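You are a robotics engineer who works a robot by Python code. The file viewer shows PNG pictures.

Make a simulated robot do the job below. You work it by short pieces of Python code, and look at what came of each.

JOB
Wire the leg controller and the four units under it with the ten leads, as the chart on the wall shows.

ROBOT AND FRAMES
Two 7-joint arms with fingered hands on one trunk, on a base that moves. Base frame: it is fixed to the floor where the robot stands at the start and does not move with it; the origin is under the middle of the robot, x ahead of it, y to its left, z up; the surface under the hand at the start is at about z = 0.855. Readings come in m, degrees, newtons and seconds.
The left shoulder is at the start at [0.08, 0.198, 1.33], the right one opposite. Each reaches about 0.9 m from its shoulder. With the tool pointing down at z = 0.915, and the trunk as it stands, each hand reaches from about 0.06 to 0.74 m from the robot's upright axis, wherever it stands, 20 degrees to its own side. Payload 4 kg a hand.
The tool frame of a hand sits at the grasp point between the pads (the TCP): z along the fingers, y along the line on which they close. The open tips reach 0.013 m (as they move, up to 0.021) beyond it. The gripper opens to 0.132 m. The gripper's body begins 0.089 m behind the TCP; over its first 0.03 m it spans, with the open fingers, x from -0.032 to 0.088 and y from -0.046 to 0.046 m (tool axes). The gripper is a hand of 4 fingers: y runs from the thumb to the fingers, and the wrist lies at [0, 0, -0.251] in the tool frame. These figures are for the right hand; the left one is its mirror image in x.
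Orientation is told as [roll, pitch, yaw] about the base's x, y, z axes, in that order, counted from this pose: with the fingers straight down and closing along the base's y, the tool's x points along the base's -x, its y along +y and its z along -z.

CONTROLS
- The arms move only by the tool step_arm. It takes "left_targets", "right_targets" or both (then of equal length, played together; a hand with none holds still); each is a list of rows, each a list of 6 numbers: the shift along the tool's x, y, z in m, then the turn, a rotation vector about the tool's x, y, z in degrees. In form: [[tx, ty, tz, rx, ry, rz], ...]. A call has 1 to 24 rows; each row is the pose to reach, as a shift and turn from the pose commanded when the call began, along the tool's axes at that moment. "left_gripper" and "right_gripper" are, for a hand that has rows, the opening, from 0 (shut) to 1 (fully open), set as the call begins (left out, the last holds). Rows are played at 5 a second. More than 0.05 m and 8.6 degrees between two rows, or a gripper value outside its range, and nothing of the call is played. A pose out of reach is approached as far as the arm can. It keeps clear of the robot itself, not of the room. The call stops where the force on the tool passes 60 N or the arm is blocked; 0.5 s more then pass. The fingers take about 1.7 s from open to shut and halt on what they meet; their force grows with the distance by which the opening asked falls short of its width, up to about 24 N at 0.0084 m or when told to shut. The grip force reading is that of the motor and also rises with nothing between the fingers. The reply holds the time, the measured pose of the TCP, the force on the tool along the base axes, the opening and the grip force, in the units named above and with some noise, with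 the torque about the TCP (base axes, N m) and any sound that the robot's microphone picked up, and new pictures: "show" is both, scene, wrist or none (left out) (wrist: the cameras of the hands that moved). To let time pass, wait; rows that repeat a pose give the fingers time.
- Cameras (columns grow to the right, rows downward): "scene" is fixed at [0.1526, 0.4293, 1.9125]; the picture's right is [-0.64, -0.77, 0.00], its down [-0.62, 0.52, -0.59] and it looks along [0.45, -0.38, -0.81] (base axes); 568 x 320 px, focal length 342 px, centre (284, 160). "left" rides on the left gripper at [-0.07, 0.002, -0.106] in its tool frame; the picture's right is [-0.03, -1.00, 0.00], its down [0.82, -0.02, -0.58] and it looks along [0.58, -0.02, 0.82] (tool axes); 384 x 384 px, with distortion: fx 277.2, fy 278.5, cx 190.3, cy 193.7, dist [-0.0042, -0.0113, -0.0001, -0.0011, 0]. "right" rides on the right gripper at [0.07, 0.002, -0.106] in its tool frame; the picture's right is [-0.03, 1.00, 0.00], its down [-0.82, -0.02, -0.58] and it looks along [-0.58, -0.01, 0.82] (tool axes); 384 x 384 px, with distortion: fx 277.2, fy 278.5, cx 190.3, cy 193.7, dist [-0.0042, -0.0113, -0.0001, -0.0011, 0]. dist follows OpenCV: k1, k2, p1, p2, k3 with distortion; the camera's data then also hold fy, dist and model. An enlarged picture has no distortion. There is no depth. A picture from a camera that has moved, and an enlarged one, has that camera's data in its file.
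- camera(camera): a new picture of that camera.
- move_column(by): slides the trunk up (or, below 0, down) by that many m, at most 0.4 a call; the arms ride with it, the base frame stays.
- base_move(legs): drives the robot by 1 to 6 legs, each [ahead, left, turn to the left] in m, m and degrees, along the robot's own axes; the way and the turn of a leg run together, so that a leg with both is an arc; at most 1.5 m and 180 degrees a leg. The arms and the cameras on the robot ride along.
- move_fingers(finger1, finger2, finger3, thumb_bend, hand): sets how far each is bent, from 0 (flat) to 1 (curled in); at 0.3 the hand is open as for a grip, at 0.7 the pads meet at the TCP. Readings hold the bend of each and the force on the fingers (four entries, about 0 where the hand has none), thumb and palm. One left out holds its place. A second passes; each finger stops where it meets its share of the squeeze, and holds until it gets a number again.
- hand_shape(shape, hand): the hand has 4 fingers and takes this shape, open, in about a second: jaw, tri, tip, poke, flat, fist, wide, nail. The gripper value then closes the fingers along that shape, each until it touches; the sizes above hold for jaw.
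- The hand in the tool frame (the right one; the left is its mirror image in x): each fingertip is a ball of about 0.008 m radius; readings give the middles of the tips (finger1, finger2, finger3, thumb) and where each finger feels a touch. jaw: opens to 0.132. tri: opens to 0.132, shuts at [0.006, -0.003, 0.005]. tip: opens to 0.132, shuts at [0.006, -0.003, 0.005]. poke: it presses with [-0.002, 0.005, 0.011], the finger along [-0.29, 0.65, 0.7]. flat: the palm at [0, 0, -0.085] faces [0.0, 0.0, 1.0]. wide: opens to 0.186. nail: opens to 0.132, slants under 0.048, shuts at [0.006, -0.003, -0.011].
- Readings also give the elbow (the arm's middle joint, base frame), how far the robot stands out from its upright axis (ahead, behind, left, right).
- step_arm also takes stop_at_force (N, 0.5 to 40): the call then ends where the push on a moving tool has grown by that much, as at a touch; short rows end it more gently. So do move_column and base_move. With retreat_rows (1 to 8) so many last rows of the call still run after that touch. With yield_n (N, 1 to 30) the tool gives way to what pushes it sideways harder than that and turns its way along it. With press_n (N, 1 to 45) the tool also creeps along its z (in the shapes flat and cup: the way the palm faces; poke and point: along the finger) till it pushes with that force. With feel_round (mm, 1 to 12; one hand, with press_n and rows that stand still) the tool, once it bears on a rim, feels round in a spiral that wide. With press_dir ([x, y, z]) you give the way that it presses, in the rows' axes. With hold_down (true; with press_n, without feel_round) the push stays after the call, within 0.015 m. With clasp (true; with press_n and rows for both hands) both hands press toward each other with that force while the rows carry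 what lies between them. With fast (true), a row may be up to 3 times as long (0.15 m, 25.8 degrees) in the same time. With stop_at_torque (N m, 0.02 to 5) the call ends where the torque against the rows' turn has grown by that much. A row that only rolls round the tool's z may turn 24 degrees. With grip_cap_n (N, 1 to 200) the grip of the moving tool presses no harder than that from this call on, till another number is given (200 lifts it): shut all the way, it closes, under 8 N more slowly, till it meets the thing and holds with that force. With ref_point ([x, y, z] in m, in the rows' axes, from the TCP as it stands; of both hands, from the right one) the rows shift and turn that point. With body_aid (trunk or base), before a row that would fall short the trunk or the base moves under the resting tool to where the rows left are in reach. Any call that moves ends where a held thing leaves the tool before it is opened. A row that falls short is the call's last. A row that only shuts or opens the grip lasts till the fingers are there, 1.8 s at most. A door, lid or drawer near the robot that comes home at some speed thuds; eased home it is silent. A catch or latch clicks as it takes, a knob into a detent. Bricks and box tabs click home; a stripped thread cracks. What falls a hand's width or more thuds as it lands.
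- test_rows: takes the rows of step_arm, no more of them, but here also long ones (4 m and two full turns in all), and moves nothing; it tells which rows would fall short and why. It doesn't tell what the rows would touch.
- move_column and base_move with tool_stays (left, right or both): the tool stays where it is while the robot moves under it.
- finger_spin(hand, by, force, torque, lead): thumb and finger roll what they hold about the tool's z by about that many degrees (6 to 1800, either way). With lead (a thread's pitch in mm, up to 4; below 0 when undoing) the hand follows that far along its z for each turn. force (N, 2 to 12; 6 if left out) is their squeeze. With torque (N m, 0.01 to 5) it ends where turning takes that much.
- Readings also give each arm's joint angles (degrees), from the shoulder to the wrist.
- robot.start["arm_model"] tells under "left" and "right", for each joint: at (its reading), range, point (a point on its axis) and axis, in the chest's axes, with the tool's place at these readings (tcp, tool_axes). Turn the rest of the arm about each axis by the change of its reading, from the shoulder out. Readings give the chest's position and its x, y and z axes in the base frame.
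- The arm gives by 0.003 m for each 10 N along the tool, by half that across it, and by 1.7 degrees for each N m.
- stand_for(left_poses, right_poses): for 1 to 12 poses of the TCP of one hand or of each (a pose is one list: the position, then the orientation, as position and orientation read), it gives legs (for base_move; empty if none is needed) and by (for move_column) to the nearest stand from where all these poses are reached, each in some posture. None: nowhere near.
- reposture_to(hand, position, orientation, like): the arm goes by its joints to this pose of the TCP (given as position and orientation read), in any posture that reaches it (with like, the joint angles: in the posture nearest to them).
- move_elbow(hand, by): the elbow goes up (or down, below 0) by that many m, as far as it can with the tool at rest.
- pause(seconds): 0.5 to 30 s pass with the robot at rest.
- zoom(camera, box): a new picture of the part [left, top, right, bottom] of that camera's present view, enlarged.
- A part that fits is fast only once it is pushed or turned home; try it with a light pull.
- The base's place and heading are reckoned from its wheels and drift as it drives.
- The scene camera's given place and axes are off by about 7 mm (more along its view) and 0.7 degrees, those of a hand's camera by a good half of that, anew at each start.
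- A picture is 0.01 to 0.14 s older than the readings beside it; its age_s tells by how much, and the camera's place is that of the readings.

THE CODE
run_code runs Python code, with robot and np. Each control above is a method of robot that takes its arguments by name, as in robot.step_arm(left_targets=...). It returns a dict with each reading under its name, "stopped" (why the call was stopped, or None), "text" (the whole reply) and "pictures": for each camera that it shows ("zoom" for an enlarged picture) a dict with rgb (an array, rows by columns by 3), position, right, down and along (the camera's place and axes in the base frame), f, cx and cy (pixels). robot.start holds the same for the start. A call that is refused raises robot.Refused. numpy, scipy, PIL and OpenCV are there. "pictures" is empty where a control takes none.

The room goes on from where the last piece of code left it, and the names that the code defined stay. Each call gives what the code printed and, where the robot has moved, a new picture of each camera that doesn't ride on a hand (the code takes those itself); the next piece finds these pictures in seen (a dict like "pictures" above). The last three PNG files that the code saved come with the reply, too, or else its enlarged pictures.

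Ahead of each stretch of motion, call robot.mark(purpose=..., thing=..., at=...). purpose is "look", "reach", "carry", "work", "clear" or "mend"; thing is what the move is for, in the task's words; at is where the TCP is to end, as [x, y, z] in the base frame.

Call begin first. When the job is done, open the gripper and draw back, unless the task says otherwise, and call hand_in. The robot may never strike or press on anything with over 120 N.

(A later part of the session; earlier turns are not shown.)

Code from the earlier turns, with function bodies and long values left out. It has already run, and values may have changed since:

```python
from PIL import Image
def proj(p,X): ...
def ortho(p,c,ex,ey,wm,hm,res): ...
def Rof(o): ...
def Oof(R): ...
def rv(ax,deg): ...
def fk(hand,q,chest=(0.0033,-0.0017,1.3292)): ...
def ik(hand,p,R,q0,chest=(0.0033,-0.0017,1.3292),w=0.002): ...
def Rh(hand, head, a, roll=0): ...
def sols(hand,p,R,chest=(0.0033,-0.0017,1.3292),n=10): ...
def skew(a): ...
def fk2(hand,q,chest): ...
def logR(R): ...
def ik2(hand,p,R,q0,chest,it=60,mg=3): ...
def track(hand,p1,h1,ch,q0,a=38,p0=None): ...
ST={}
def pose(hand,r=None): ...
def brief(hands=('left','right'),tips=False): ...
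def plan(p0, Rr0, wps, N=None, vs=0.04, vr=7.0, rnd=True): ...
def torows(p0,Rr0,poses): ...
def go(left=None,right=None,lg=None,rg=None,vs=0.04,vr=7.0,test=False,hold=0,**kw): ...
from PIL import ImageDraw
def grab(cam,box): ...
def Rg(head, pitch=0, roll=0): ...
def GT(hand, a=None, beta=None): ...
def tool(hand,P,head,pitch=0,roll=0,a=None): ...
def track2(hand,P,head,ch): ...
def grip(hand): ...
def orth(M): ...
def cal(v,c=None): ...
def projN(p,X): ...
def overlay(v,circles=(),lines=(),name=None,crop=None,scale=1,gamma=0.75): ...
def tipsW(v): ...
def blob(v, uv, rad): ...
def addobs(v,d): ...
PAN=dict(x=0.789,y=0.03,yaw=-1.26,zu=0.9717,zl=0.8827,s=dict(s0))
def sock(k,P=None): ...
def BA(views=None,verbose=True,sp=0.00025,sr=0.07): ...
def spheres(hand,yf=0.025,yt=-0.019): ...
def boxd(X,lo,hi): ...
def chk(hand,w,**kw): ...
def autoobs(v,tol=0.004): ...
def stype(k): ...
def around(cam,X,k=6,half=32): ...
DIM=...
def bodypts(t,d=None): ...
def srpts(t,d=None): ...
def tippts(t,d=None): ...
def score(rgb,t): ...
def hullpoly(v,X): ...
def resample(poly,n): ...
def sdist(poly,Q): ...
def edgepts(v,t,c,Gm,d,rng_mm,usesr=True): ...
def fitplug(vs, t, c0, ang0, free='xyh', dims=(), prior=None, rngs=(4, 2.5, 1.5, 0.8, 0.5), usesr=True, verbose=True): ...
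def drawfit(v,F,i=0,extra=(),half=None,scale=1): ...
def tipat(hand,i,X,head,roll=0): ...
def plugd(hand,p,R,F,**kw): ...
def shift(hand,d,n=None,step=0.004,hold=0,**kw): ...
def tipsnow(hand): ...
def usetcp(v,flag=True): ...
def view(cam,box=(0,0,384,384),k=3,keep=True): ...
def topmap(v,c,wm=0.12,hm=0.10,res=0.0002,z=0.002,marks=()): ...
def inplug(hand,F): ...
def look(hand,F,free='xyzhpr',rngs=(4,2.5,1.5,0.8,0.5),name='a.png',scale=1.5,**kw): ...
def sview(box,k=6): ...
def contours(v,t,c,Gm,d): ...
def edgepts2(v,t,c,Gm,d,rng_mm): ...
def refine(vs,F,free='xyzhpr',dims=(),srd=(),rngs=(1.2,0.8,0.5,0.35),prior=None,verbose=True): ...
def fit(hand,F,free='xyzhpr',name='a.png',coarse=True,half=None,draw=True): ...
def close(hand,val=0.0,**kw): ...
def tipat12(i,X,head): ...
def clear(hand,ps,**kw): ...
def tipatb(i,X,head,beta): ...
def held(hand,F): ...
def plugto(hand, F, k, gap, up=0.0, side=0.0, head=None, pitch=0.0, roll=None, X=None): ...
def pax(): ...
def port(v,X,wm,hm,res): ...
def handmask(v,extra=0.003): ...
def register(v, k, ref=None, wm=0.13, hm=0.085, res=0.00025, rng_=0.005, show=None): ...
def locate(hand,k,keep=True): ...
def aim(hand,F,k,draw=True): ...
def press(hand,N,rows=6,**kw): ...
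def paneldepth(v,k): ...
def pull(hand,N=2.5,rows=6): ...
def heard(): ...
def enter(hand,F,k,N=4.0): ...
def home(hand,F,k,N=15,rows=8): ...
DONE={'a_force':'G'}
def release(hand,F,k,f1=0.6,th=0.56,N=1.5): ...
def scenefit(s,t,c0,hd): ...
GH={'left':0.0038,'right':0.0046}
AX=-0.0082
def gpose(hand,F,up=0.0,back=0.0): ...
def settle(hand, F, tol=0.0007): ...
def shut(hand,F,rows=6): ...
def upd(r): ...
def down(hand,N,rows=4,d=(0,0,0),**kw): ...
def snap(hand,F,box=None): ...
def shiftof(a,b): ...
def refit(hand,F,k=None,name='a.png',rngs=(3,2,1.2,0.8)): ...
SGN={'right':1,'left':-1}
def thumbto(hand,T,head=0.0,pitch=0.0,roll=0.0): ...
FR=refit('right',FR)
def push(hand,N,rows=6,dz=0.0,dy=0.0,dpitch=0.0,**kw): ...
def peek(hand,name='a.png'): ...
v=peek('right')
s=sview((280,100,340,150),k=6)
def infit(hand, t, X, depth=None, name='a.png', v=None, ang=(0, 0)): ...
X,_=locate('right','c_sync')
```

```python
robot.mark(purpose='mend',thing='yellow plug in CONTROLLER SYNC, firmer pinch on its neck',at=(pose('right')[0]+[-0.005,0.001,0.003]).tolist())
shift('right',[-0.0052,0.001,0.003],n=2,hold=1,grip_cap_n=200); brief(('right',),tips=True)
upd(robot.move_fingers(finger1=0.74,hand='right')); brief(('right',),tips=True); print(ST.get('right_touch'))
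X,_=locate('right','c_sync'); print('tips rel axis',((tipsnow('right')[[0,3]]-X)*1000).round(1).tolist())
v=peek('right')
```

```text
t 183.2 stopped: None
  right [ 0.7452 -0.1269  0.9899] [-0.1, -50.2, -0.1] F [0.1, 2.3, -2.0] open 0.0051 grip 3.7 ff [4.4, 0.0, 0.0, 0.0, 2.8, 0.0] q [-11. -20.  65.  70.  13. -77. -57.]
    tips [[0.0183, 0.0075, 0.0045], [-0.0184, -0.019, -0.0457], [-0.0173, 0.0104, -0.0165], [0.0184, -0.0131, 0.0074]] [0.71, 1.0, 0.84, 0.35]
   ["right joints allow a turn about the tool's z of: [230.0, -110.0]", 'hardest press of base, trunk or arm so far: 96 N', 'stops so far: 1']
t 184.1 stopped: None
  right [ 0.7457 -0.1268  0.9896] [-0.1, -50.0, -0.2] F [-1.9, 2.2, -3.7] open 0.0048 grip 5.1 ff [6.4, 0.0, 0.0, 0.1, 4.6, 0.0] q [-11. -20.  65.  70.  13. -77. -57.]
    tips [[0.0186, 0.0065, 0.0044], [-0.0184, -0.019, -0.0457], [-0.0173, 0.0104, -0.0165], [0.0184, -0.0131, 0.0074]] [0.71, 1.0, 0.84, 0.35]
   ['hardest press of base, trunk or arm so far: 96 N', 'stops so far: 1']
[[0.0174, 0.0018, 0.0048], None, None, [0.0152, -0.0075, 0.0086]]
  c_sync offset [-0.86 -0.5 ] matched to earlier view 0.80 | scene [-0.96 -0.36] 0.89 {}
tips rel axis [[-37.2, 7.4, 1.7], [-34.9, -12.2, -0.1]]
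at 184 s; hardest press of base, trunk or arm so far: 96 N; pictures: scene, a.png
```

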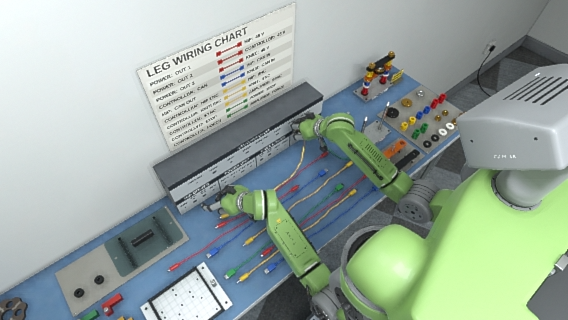

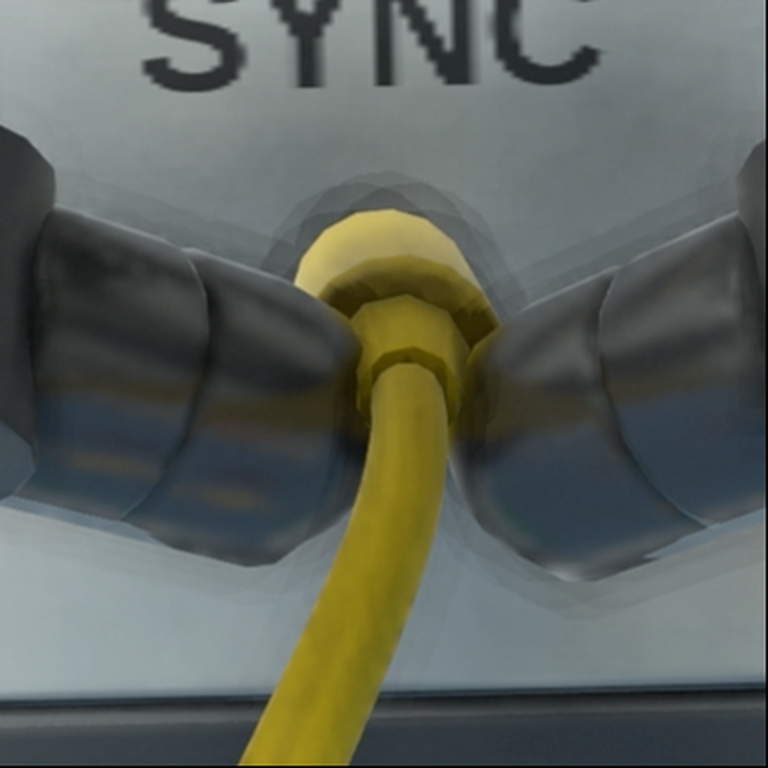

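```python
shift('right',[0,0.0018,-0.0007],n=1); brief(('right',),tips=True)
upd(robot.move_fingers(finger1=0.85,hand='right')); brief(('right',),tips=True); print(ST.get('right_touch'))
X,_=locate('right','c_sync'); print('tips rel axis',((tipsnow('right')[[0,3]]-X)*1000).round(1).tolist())
v=peek('right')
```

```text
t 184.6 stopped: None
  right [ 0.746  -0.1272  0.9889] [-0.2, -50.0, -0.2] F [-1.5, 0.4, -2.6] open 0.0046 grip 6.0 ff [5.7, 0.0, 0.0, 0.1, 5.4, 0.0] q [-11. -20.  64.  70.  12. -77. -57.]
    tips [[0.0186, 0.0065, 0.0044], [-0.0184, -0.019, -0.0457], [-0.0173, 0.0104, -0.0165], [0.019, -0.0128, 0.0072]] [0.71, 1.0, 0.84, 0.35]
   ["right joints allow a turn about the tool's z of: [230.0, -110.0]", 'hardest press of base, trunk or arm so far: 96 N', 'stops so far: 1']
t 185.4 stopped: None
  right [ 0.7462 -0.1272  0.9887] [-0.2, -50.0, -0.2] F [-2.4, 0.8, -2.9] open 0.0046 grip 5.3 ff [5.7, 0.1, 0.1, 0.0, 5.6, 0.0] q [-11. -20.  64.  70.  12. -77. -57.]
    tips [[0.018, 0.006, 0.0031], [-0.0184, -0.019, -0.0457], [-0.0173, 0.0104, -0.0165], [0.019, -0.0128, 0.0072]] [0.71, 1.0, 0.84, 0.35]
   ['hardest press of base, trunk or arm so far: 96 N', 'stops so far: 1']
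[[0.0172, -0.0002, 0.0037], None, None, [0.0156, -0.0089, 0.0092]]
  c_sync offset [0.37 0.12] matched to earlier view 0.81 | scene [0.27 0.26] 0.89 {}
tips rel axis [[-37.3, 7.7, 2.7], [-34.9, -11.1, -0.7]]
at 185 s; hardest press of base, trunk or arm so far: 96 N; pictures: scene, a.png
```

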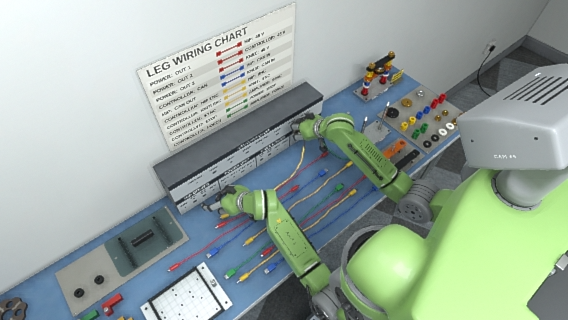

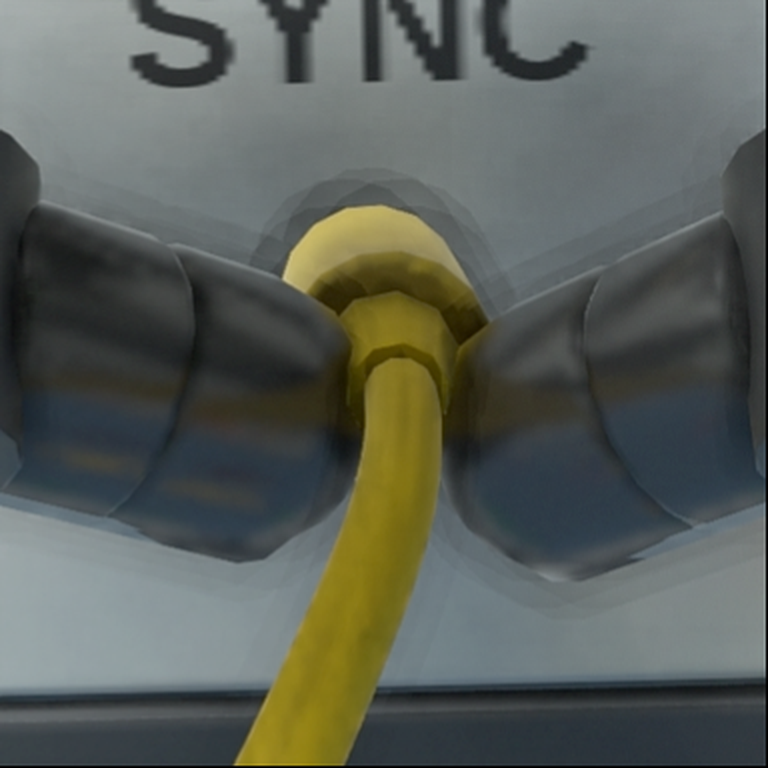

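```python
robot.mark(purpose='work',thing='yellow plug into CONTROLLER SYNC',at=(pose('right')[0]+[0.005,0.001,-0.001]).tolist())
push('right',14,rows=7,dz=-0.0008,dy=0.0007); v=peek('right')
X,_=locate('right','c_sync'); print('tips rel axis',((tipsnow('right')[[0,3]]-X)*1000).round(1).tolist())
Fb=infit('right','Y',X,0.014,v=v,ang=(1,-1),name='b.png')
```

```text
push: moved [ 1.2  0.8 -0.2] F [-12.3, 0.5, -2.1] mean [-10.32, 0.14, -2.05] ff [10.2, 0.0, 0.0, 0.0, 9.1, 0.1] [] None [[0.0158, 0.0012, 0.0036], None, None, [0.0155, -0.0098, 0.0083]]
  tips to panel mm [37.  50.2 28.6 34.3] [[0.0177, 0.0051, 0.0024], [-0.0184, -0.019, -0.0457], [-0.0173, 0.0104, -0.0165], [0.0185, -0.0148, 0.0069]]
  c_sync offset [ 0.57 -0.39] matched to earlier view 0.82 | scene [ 0.47 -0.29] 0.88 {}
tips rel axis [[-36.4, 7.8, 2.7], [-33.7, -12.1, -0.8]]
Y c [ 0.752  -0.1294  0.9733] hpr [ 0.5 -4.3  0. ] {} {} med px 0.47 [[107, 27, 9]]
  tip rel [ 4.61 -0.09  0.57] tips [[-14.0, 8.3, -1.0], [-11.2, -11.7, -4.2]]
at 187 s; hardest press of base, trunk or arm so far: 96 N; pictures: scene, a.png, b.png
```

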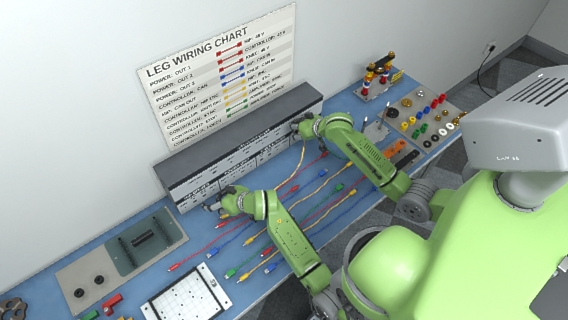

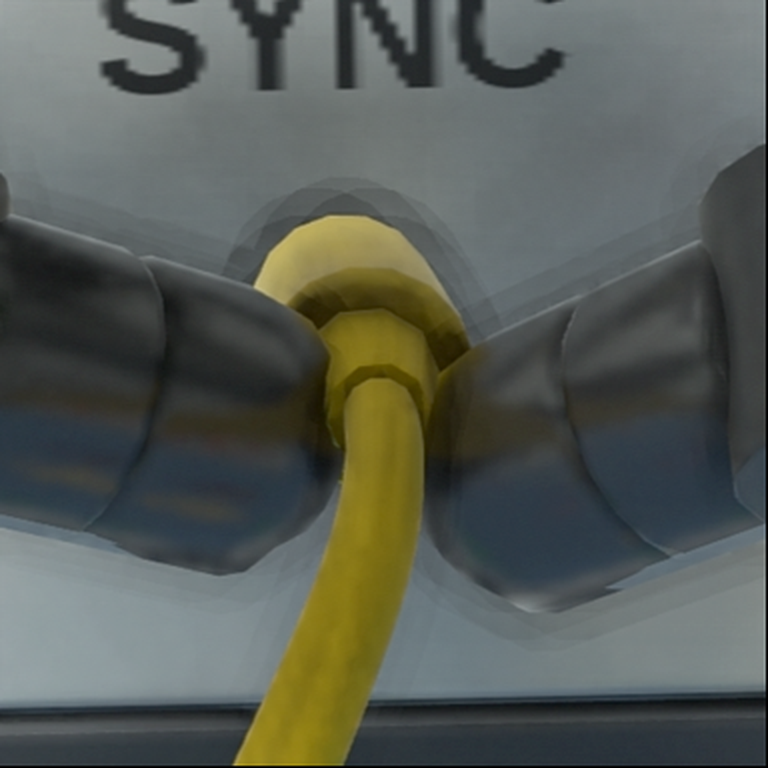

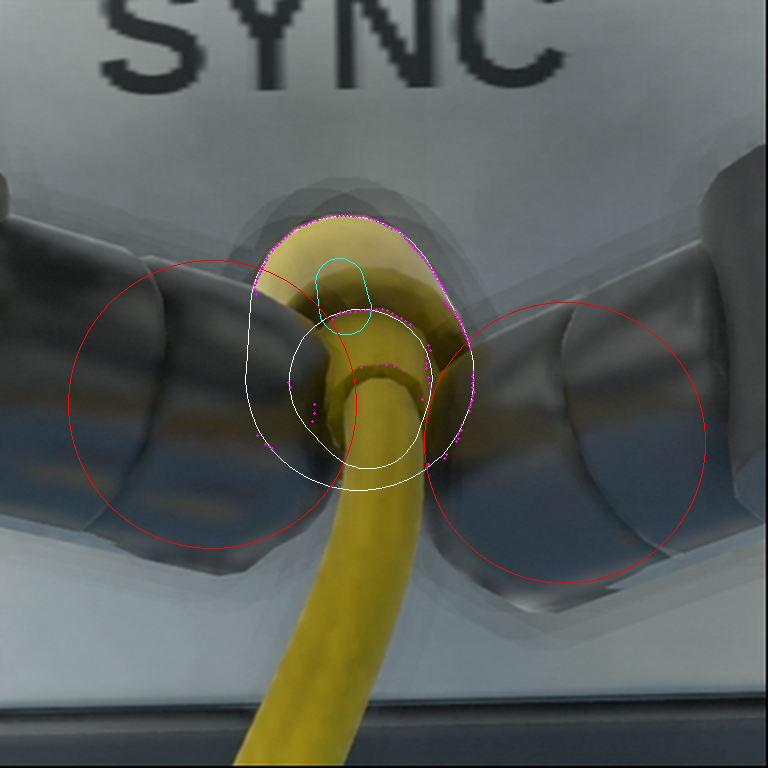

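```python
def ideal(v,t,X,depth,name='a.png'):
    d=DIM[t]; Gn=Rg(PAN['yaw']); c=X+Gn@[depth-d['tl']-d['L']/2,0,0]
    a=(255*(v['rgb']/255.)**0.75).astype(np.uint8); im=Image.fromarray(a).resize((a.shape[1]*2,a.shape[0]*2),Image.LANCZOS); dr=ImageDraw.Draw(im)
    for q in contours(v,t,c,Gn,d): q=q*2-0.5; dr.line([tuple(x) for x in np.vstack([q,q[:1]])],fill='white')
    im.rotate(180).save(name)
ideal(v,'Y',X,0.0114)
s=sview((285,115,325,145),k=6); 
o=ortho(dict(s,cx=s['cx']-0.5,cy=s['cy']-0.5),[0.755,-0.128,0.9707],[0,-1,0],[-1,0,0],0.08,0.07,0.0001); Image.fromarray(o.astype(np.uint8)).save('b.png')
print(ST['right_contact_force'],{k_:ST[k_] for k_ in ST if 'torque' in k_})
```

```text
[-12.3, 0.5, -2.1] {'left_ft_torque': [0.01, 0.01, 0.02], 'right_ft_torque': [0.0, 0.19, -0.09]}
at 187 s; hardest press of base, trunk or arm so far: 96 N; pictures: a.png, b.png
```

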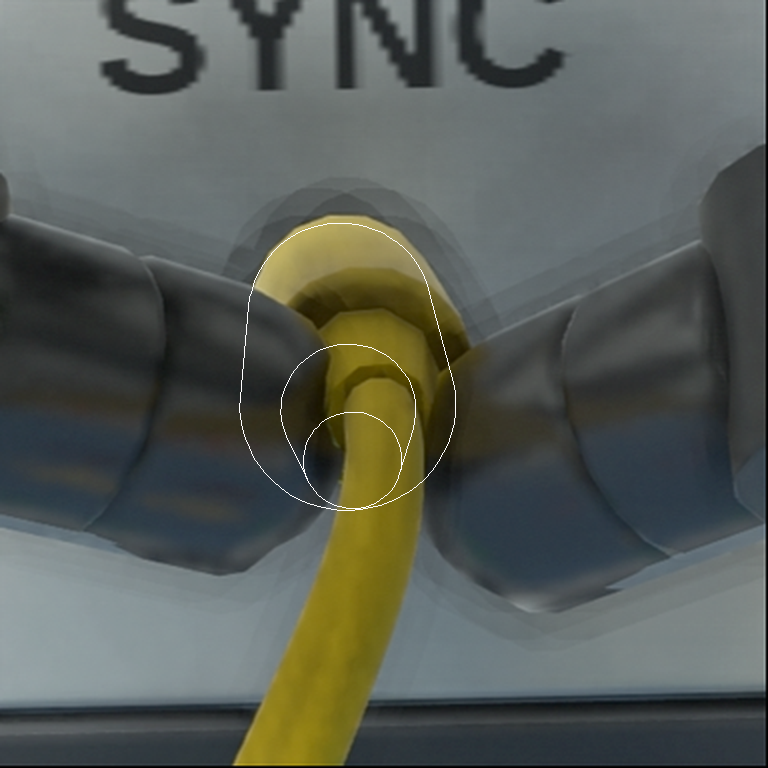

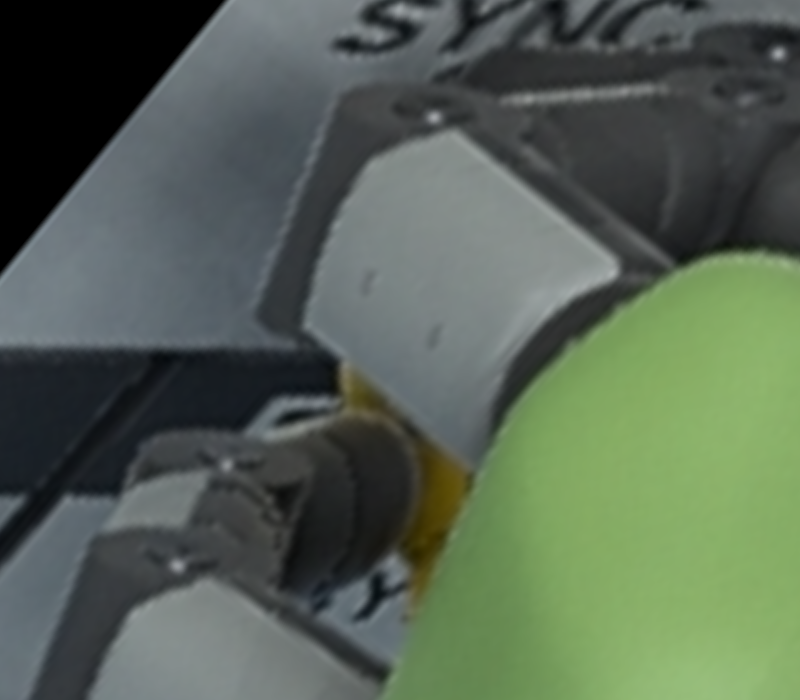

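```python
push('right',14,rows=7,dz=-0.0023,dy=0.0014); v=peek('right')
X,_=locate('right','c_sync'); print('tips rel axis',((tipsnow('right')[[0,3]]-X)*1000).round(1).tolist(),ST['right_ft_torque'])
ideal(v,'Y',X,0.015)
```

```text
push: moved [ 5.4  1.8 -1.5] F [-9.2, -1.0, -1.0] mean [-10.47, -0.61, -1.15] ff [7.5, 0.0, 0.0, 0.0, 9.3, 0.0] ['heard: snap'] None [[0.0165, -0.0008, 0.0043], None, None, [0.0157, -0.0101, 0.0082]]
  tips to panel mm [32.  45.  23.4 28.7] [[0.0181, 0.0034, 0.0024], [-0.0184, -0.019, -0.0457], [-0.0173, 0.0104, -0.0165], [0.0191, -0.0148, 0.0076]]
  c_sync offset [-0.43 -0.91] matched to earlier view 0.81 | scene [-0.56 -0.89] 0.85 {}
tips rel axis [[-31.4, 6.9, 0.3], [-28.1, -11.3, -3.8]] [0.03, 0.14, -0.06]
at 189 s; hardest press of base, trunk or arm so far: 96 N; pictures: scene, a.png
```

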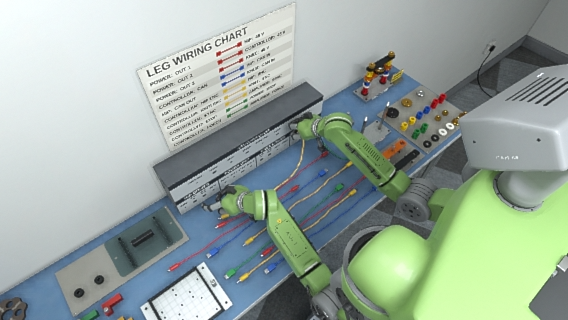

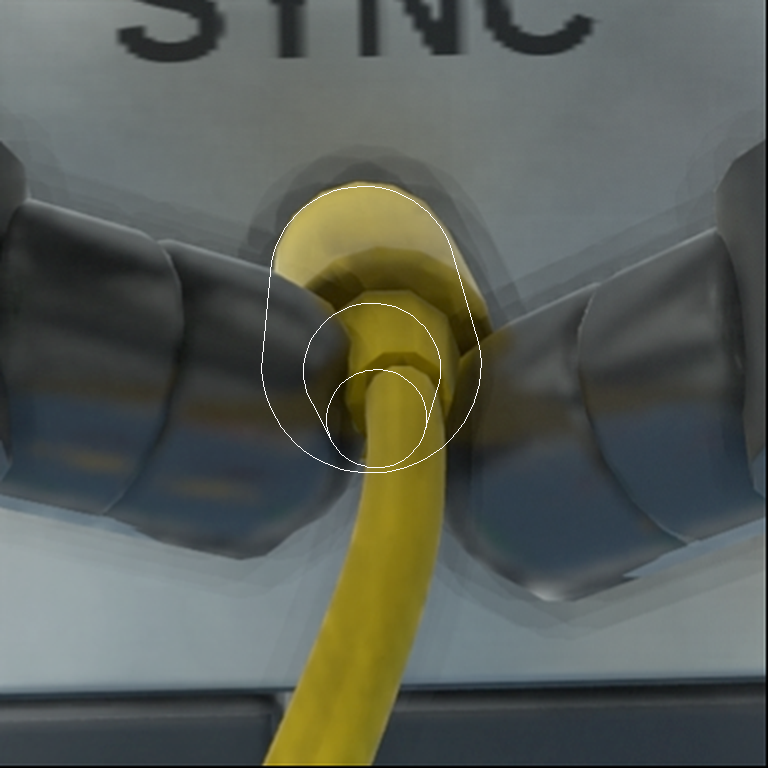

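```python
robot.mark(purpose='work',thing='yellow plug in CONTROLLER SYNC, light pull',at=list(ST['right_position']))
pull('right',N=1.5,rows=5); brief(('right',),tips=True)
X,_=locate('right','c_sync'); print('tips rel axis',((tipsnow('right')[[0,3]]-X)*1000).round(1).tolist())
robot.mark(purpose='clear',thing='yellow plug in CONTROLLER SYNC',at=(pose('right')[0]+[-0.03,0,0.04]).tolist())
upd(robot.move_fingers(finger1=0.58,hand='right')); brief(('right',),tips=True)
X,_=locate('right','c_sync')
Fb=infit('right','Y',X,0.015)
```

```text
pull: moved mm [-4.6  0.5 -2.3] F [1.8, 0.3, -1.3] mean [-2.09, -0.26, -0.97] [] None
t 190.1 stopped: None
  right [ 0.7483 -0.1241  0.9846] [-0.1, -50.0, -0.2] F [1.8, 0.3, -1.3] open 0.0026 grip 3.9 ff [3.6, 0.0, 0.1, 0.0, 4.1, 0.0] q [-11. -19.  64.  69.  12. -77. -57.]
    tips [[0.0177, 0.0018, -0.0001], [-0.0184, -0.019, -0.0457], [-0.0173, 0.0104, -0.0165], [0.019, -0.0136, 0.0074]] [0.73, 1.0, 0.84, 0.35]
   ["right joints allow a turn about the tool's z of: [230.0, -110.0]", 'hardest press of base, trunk or arm so far: 96 N', 'stops so far: 1']
  c_sync offset [0.14 1.24] matched to earlier view 0.84 | scene [0.04 1.29] 0.88 {}
tips rel axis [[-37.5, 6.4, 2.0], [-32.7, -9.0, -3.8]]
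t 191.2 stopped: None
  right [ 0.7471 -0.126   0.9858] [-0.2, -50.0, -0.1] F [1.1, 0.1, -0.7] open 0.027 grip 0.3 ff [0.1, 0.1, 0.1, 0.0, 0.5, 0.1] q [-11. -19.  64.  69.  12. -77. -57.]
    tips [[0.0184, 0.028, 0.0044], [-0.0184, -0.019, -0.0457], [-0.0173, 0.0104, -0.0165], [0.0193, -0.0139, 0.0078]] [0.58, 1.0, 0.84, 0.34]
   ['hardest press of base, trunk or arm so far: 96 N', 'stops so far: 1']
  c_sync offset [1.55 0.45] matched to earlier view 0.82 | scene [1.45 0.49] 0.86 {}
Y c [ 0.7626 -0.1299  0.97  ] hpr [-0.6 -0.3  0. ] {} {} med px 0.25 [[163, 51, 18]]
  tip rel [15.2  -0.07 -0.06] tips [[-24.1, 31.6, -1.3], [-21.8, -10.3, -4.0]]
at 191 s; hardest press of base, trunk or arm so far: 96 N; pictures: scene, a.png
```

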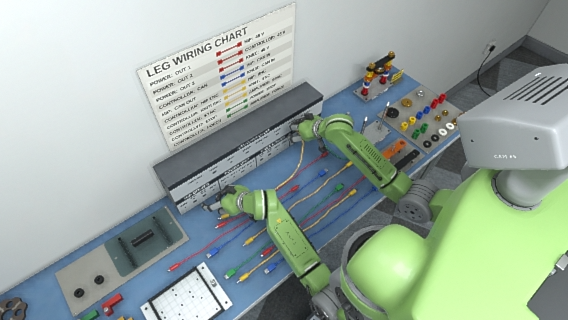

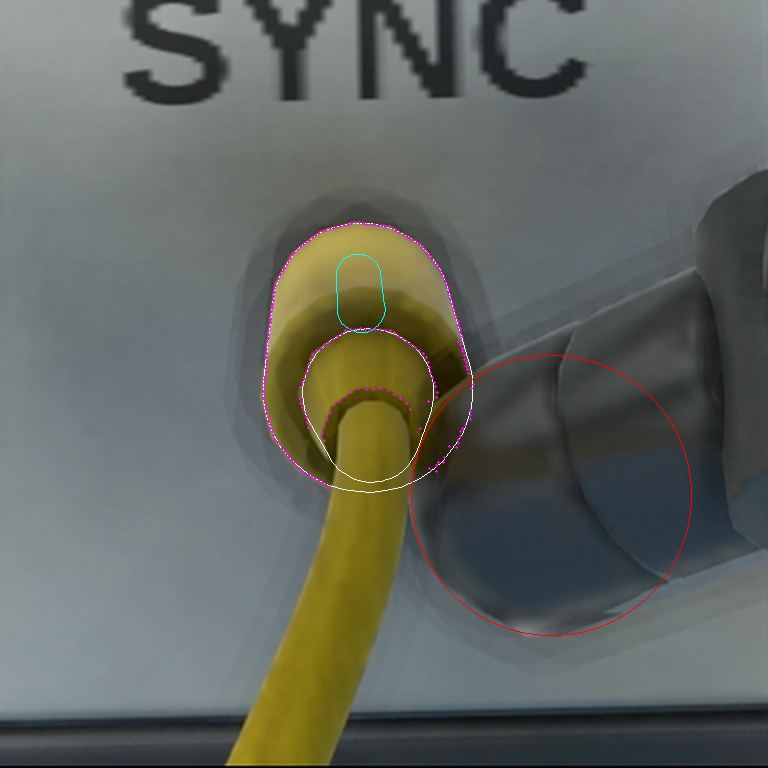

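```python
DONE['c_sync']='Y'
s=sview((190,170,280,250),k=6)
FL=scenefit(s,'Y',(0.6775,0.242),78)
Image.fromarray(topmap(s,(0.68,0.22),wm=0.19,hm=0.12,res=0.0002,z=0.0065,marks=[(FL['c']+FL['G']@[0.013,0,0],0.0065,'white'),(FL['c']+FL['G']@[0.027,0,0],0.002,'white')])).save('a.png')
P,hd,pt,rl=grip('right')
wr=[tool('right',P+[-0.008,-0.005,0.012],0),tool('right',(0.715,-0.16,1.04),0),tool('right',(0.68,-0.27,1.07),0)]
wl=[gpose('left',FL,up=0.03,back=0.004)]
chk('right',wr); chk('left',wl); go(left=wl,right=wr,test=True)
```

```text
Y c [0.677  0.2426 0.8565] head/pitch/roll [76.9  0.   0. ] {} med px 0.13 [119]
right clearance mm {'panel': (20.3, 'f3_0')}
left clearance mm {}
9 rows: every row is in reach
left fingertips at the last pose, as now bent (base frame): [[0.703, 0.225, 0.89], [0.649, 0.223, 0.949], [0.627, 0.267, 0.917], [0.664, 0.234, 0.889]]
right fingertips at the last pose, as now bent (base frame): [[0.681, -0.24, 1.07], [0.665, -0.287, 1.13], [0.687, -0.257, 1.112], [0.682, -0.282, 1.067]]
at 191 s; hardest press of base, trunk or arm so far: 96 N; pictures: scene, a.png
```

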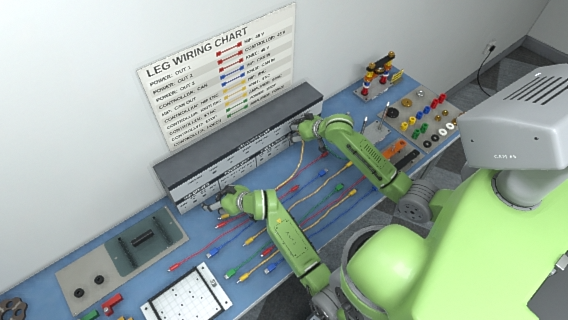

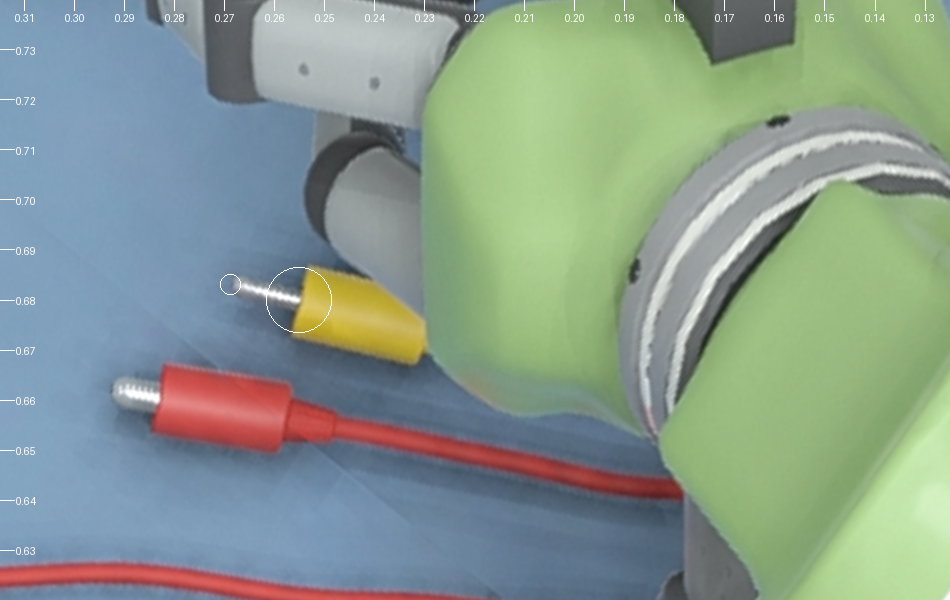

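```python
LAT={'Y':0.0145,'R':0.0145,'G':0.0172,'B':0.0172}
def gpose(hand,F,up=0.0,back=0.0,out=0.0):
    # thumb beside the plug, finger1 open on the other side
    hd=F['ang'][0]; T=F['c']+Rg(hd)@[AX-back,-SGN[hand]*(LAT[F['t']]+out),0]+[0,0,GH[hand]+up]
    return thumbto(hand,T,hd)
robot.mark(purpose='reach',thing='other yellow plug',at=gpose('left',FL)[0].tolist())
upd(robot.move_fingers(finger3=0.84,hand='left')); brief(('left',),tips=True)
wl=[gpose('left',FL,up=0.022,back=0.003,out=0.001)]
go(left=wl,right=wr,vs=0.035,hold=1); brief(tips=True)
FL=fit('left',FL,free='xyzh')
```

```text
t 192.5 stopped: None
  left [0.7076 0.2306 0.9286] [-0.3, 50.3, -165.0] F [0.0, 1.4, 0.6] open 0.0252 grip 0.0 ff [0.0, 0.1, 0.0, 0.1, 0.0, 0.0] q [ -3. -34.  70.  67.   1. -65. -51.]
    tips [[-0.0178, 0.0299, 0.0049], [0.019, -0.0225, -0.044], [0.0183, -0.0072, -0.0022], [-0.019, -0.0099, 0.0049]] [0.56, 1.0, 0.72, 0.36]
   ['hardest press of base, trunk or arm so far: 96 N', 'stops so far: 1']
t 195.6 stopped: None
  left [0.6714 0.242  0.8995] [0.0, 50.1, -103.0] F [0.2, -1.1, 0.0] open 0.0253 grip 0.0 ff [0.0, 0.0, 0.0, 0.0, 0.1, 0.1] q [ -18.   -0.   58.   35.  -11. -117.   40.]
    tips [[-0.0172, 0.0307, 0.0049], [0.0176, -0.0207, -0.044], [0.0179, 0.0081, -0.012], [-0.019, -0.0099, 0.0049]] [0.56, 0.99, 0.81, 0.36]
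  right [ 0.6885 -0.2682  1.0873] [-0.1, -50.0, -0.1] F [0.4, 0.0, -0.2] open 0.0278 grip 0.1 ff [0.1, 0.0, 0.0, 0.0, 0.1, 0.0] q [ 12. -30.  80.  81.  39. -97. -70.]
    tips [[0.0175, 0.0293, 0.005], [-0.0184, -0.019, -0.0457], [-0.0173, 0.0104, -0.0165], [0.0193, -0.0139, 0.0078]] [0.57, 1.0, 0.84, 0.34]
   ["left joints allow a turn about the tool's z of: [210.0, -130.0]", "right joints allow a turn about the tool's z of: [120.0, -110.0]", 'hardest press of base, trunk or arm so far: 96 N', 'stops so far: 1']
Y c [0.6763 0.2424 0.8576] hpr [77.  0.  0.] {} {} med px 0.58 [[171, 61, 20]]
  pinch in plug mm [-9.2  4.7 24.9] plug-in-hand hpr [ 0.  -0.1  0. ] tips [[-8.8, -26.0, 25.6], [-9.9, 14.6, 24.2]]
at 196 s; hardest press of base, trunk or arm so far: 96 N; pictures: scene, a.png
```

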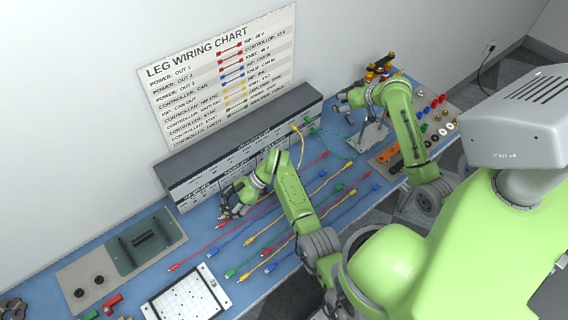

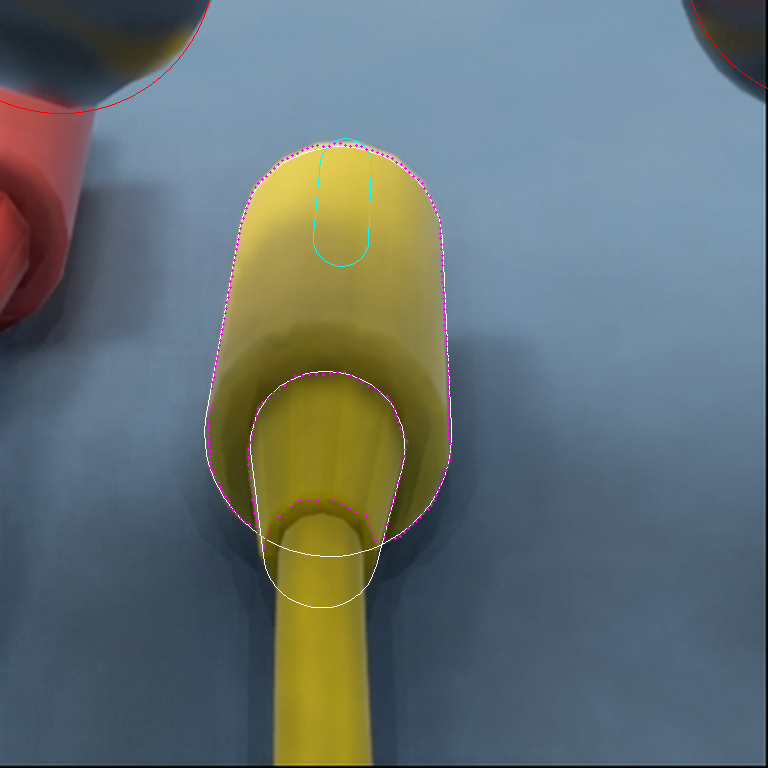

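```python
FL['c'][2]=0.857
go(left=[gpose('left',FL,up=-0.0005)],vs=0.008,hold=1); brief(('left',),tips=True); print(ST.get('left_touch'))
FL=fit('left',FL,free='xyzh')
```

```text
t 196.5 stopped: None
  left [0.6731 0.2433 0.878 ] [0.0, 50.0, -103.1] F [-0.2, -0.6, 0.2] open 0.0253 grip 0.1 ff [0.1, 0.0, 0.0, 0.1, 0.2, 0.1] q [ -18.    1.   55.   34.  -12. -114.   40.]
    tips [[-0.0172, 0.0307, 0.0049], [0.0176, -0.0207, -0.044], [0.0179, 0.0081, -0.012], [-0.019, -0.0099, 0.0049]] [0.56, 0.99, 0.81, 0.36]
   ["left joints allow a turn about the tool's z of: [210.0, -130.0]", 'hardest press of base, trunk or arm so far: 96 N', 'stops so far: 1']
None
Y c [0.677  0.2424 0.8564] hpr [77.  0.  0.] {} {} med px 0.63 [[162, 59, 21]]
  pinch in plug mm [-7.7  4.   4.6] plug-in-hand hpr [ 0.1 -0.   0. ] tips [[-7.3, -26.7, 5.3], [-8.4, 13.9, 3.9]]
at 197 s; hardest press of base, trunk or arm so far: 96 N; pictures: scene, a.png
```

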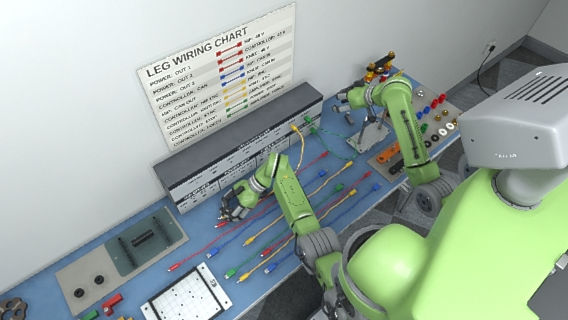

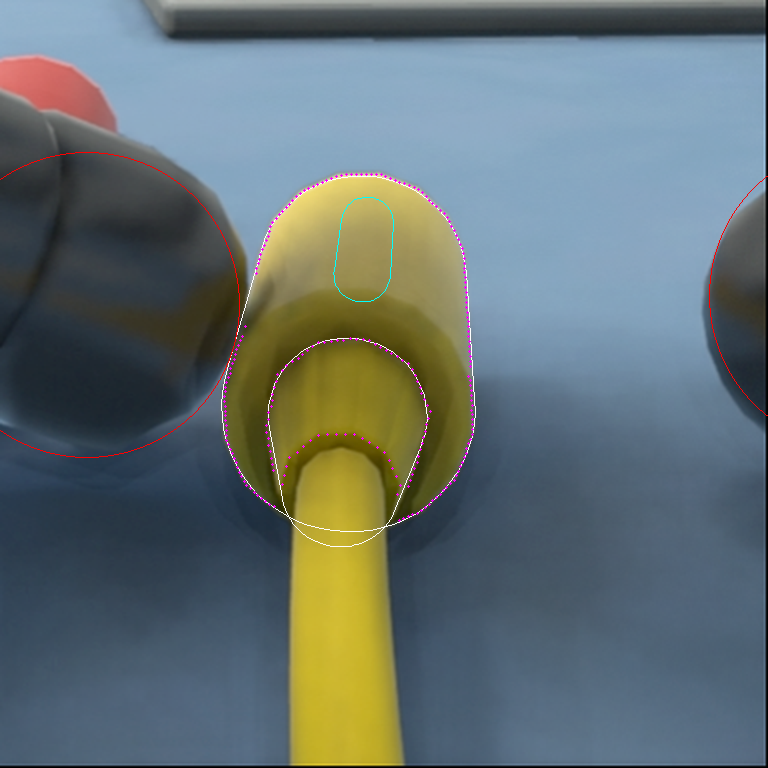

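```python
shift('left',FL['G']@[-0.0007,0,-0.0009],n=1); print(ST['left_finger forces'],ST.get('left_touch'))
upd(robot.move_fingers(finger1=0.70,hand='left')); brief(('left',),tips=True); print(ST.get('left_touch'))
FL=fit('left',FL)
```

```text
[0.2, 0.1, 0.0, 0.0, 0.1, 0.0] None
t 198.4 stopped: None
  left [0.6734 0.2437 0.8791] [0.8, 50.0, -102.7] F [1.9, -0.3, 4.9] open 0.0156 grip 1.9 ff [4.1, 0.0, 0.1, 0.1, 0.1, 0.1] q [ -18.    1.   55.   34.  -12. -114.   41.]
    tips [[-0.0186, 0.0204, 0.009], [0.0176, -0.0207, -0.044], [0.0179, 0.0081, -0.012], [-0.019, -0.0099, 0.0049]] [0.61, 0.99, 0.81, 0.36]
   ['hardest press of base, trunk or arm so far: 96 N', 'stops so far: 1']
[[-0.0238, 0.0213, 0.0181], None, None, None]
Y c [0.6777 0.2447 0.8562] hpr [76.6  0.6  0. ] {} {} med px 0.40 [[157, 57, 21]]
  pinch in plug mm [-9.7  3.8  6. ] plug-in-hand hpr [-0.1  0.6  0.5] tips [[-7.0, -16.6, 3.1], [-10.4, 13.7, 5.2]]
at 199 s; hardest press of base, trunk or arm so far: 96 N; pictures: scene, a.png
```

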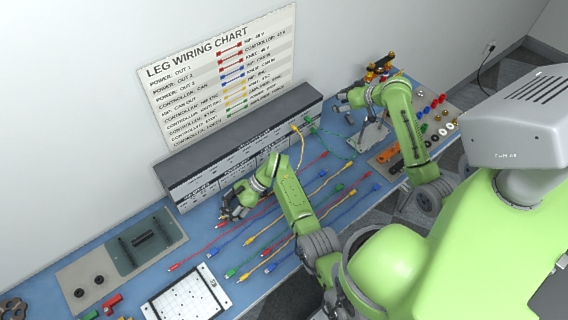

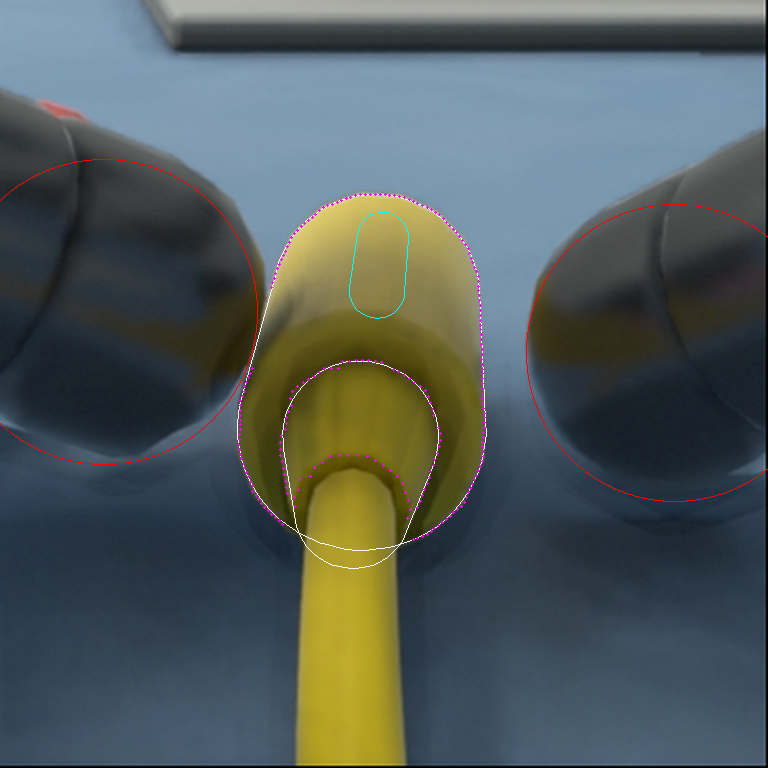

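```python
upd(robot.move_fingers(finger1=0.615,hand='left')); brief(('left',),tips=True); print(ST.get('left_touch'))
FL=fit('left',FL)
```

```text
t 199.8 stopped: None
  left [0.6719 0.2432 0.8774] [0.2, 50.0, -103.1] F [0.6, 0.1, 1.1] open 0.0191 grip 0.7 ff [0.0, 0.0, 0.0, 0.0, 0.3, 0.0] q [ -18.    1.   55.   34.  -12. -114.   41.]
    tips [[-0.0186, 0.0237, 0.005], [0.0176, -0.0207, -0.044], [0.0179, 0.0081, -0.012], [-0.019, -0.0099, 0.0049]] [0.6, 0.99, 0.81, 0.36]
   ['hardest press of base, trunk or arm so far: 96 N', 'stops so far: 1']
None
Y c [0.6767 0.244  0.8565] hpr [76.5  0.6  0. ] {} {} med px 0.56 [[173, 57, 21]]
  pinch in plug mm [-9.5  4.4  4. ] plug-in-hand hpr [-0.2  0.6  0.1] tips [[-9.8, -19.3, 3.6], [-10.3, 14.3, 3.3]]
at 200 s; hardest press of base, trunk or arm so far: 96 N; pictures: scene, a.png
```

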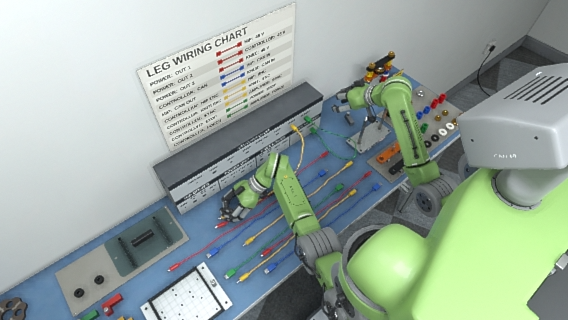

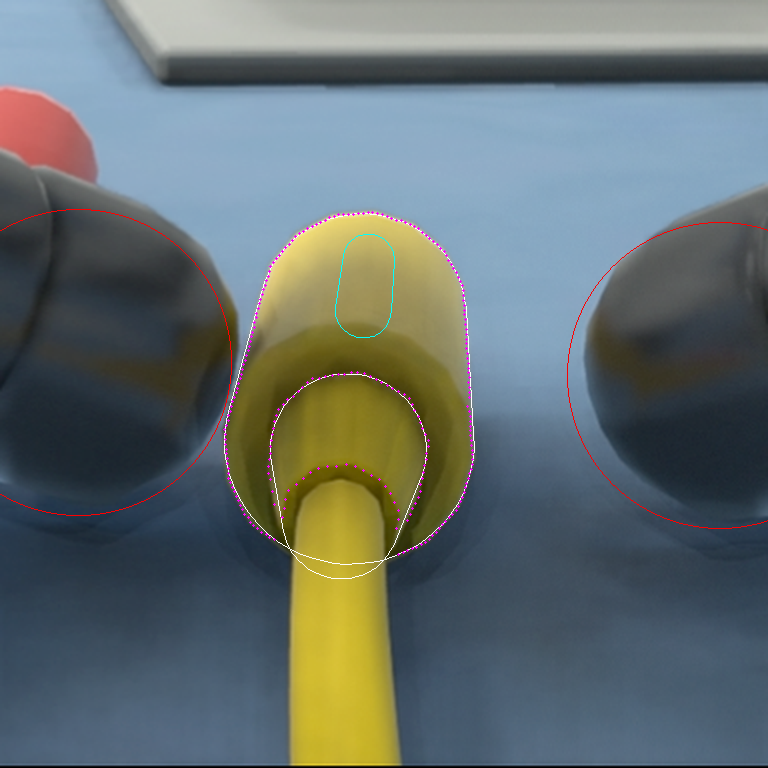

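```python
shift('left',FL['G']@[0.0015,0,0.0028],n=1)
upd(robot.move_fingers(finger1=0.645,hand='left')); brief(('left',),tips=True); print(ST.get('left_touch'))
shift('left',[0,0,-0.0022],n=1,hold=1); brief(('left',),tips=True); print(ST.get('left_touch'))
FL=fit('left',FL)
```

```text
t 201.3 stopped: None
  left [0.6706 0.2455 0.8793] [0.2, 50.0, -103.0] F [0.4, -0.1, 0.5] open 0.0128 grip 0.1 ff [0.0, 0.0, 0.1, 0.1, 0.1, 0.1] q [ -17.    1.   55.   34.  -12. -114.   40.]
    tips [[-0.0185, 0.0183, 0.0046], [0.0176, -0.0207, -0.044], [0.0179, 0.0081, -0.012], [-0.019, -0.0099, 0.0049]] [0.64, 0.99, 0.81, 0.36]
   ['hardest press of base, trunk or arm so far: 96 N', 'stops so far: 1']
None
t 201.9 stopped: None
  left [0.671  0.2441 0.8774] [0.1, 50.0, -103.1] F [0.3, -0.7, -0.3] open 0.0128 grip 0.3 ff [0.1, 0.0, 0.0, 0.0, 0.0, 0.0] q [ -17.    1.   55.   34.  -12. -114.   40.]
    tips [[-0.0185, 0.0183, 0.0046], [0.0176, -0.0207, -0.044], [0.0179, 0.0081, -0.012], [-0.019, -0.0099, 0.0049]] [0.64, 0.99, 0.81, 0.36]
   ["left joints allow a turn about the tool's z of: [210.0, -130.0]", 'hardest press of base, trunk or arm so far: 96 N', 'stops so far: 1']
None
Y c [0.6753 0.2428 0.8565] hpr [76.5  0.6  0. ] {} {} med px 0.51 [[157, 53, 21]]
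  pinch in plug mm [-7.4  4.4  4. ] plug-in-hand hpr [-0.3  0.6  0.1] tips [[-8.0, -13.9, 3.9], [-8.2, 14.3, 3.3]]
at 202 s; hardest press of base, trunk or arm so far: 96 N; pictures: scene, a.png
```

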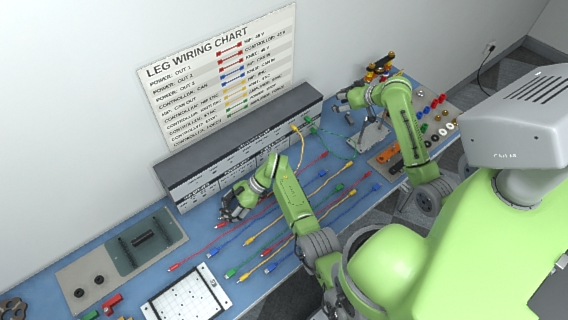

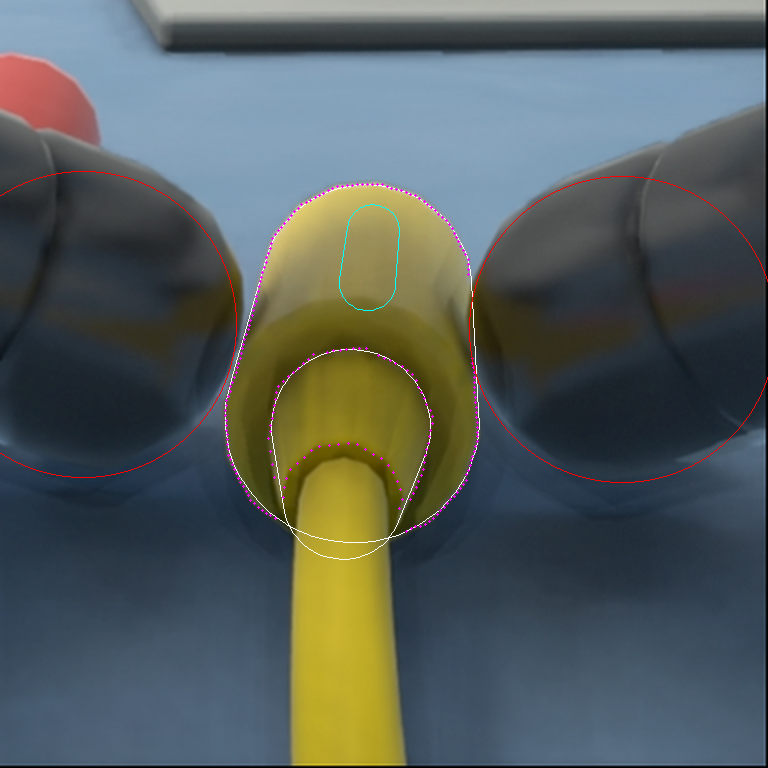

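```python
upd(robot.move_fingers(finger1=0.70,hand='left')); brief(('left',),tips=True); print(ST.get('left_touch'))
FL=fit('left',FL)
```

```text
t 203.0 stopped: None
  left [0.673  0.2455 0.8792] [0.5, 50.0, -102.7] F [1.0, -0.7, 3.2] open 0.0091 grip 4.1 ff [5.2, 0.0, 0.1, 0.1, 2.3, 0.0] q [ -17.    1.   55.   34.  -12. -114.   40.]
    tips [[-0.0175, 0.0122, 0.0078], [0.0176, -0.0207, -0.044], [0.0179, 0.0081, -0.012], [-0.0188, -0.012, 0.0062]] [0.66, 0.99, 0.81, 0.36]
   ['hardest press of base, trunk or arm so far: 96 N', 'stops so far: 1']
[[-0.0207, 0.009, 0.0116], None, None, [-0.0198, -0.0053, 0.0077]]
Y c [0.6729 0.2457 0.8572] hpr [81.8  0.3  0. ] {} {} med px 0.33 [[147, 58, 20]]
  pinch in plug mm [-7.9  0.4  5. ] plug-in-hand hpr [4.9 0.4 0.3] tips [[-6.5, -11.9, 3.7], [-6.5, 12.3, 3.6]]
at 203 s; hardest press of base, trunk or arm so far: 96 N; pictures: scene, a.png
```

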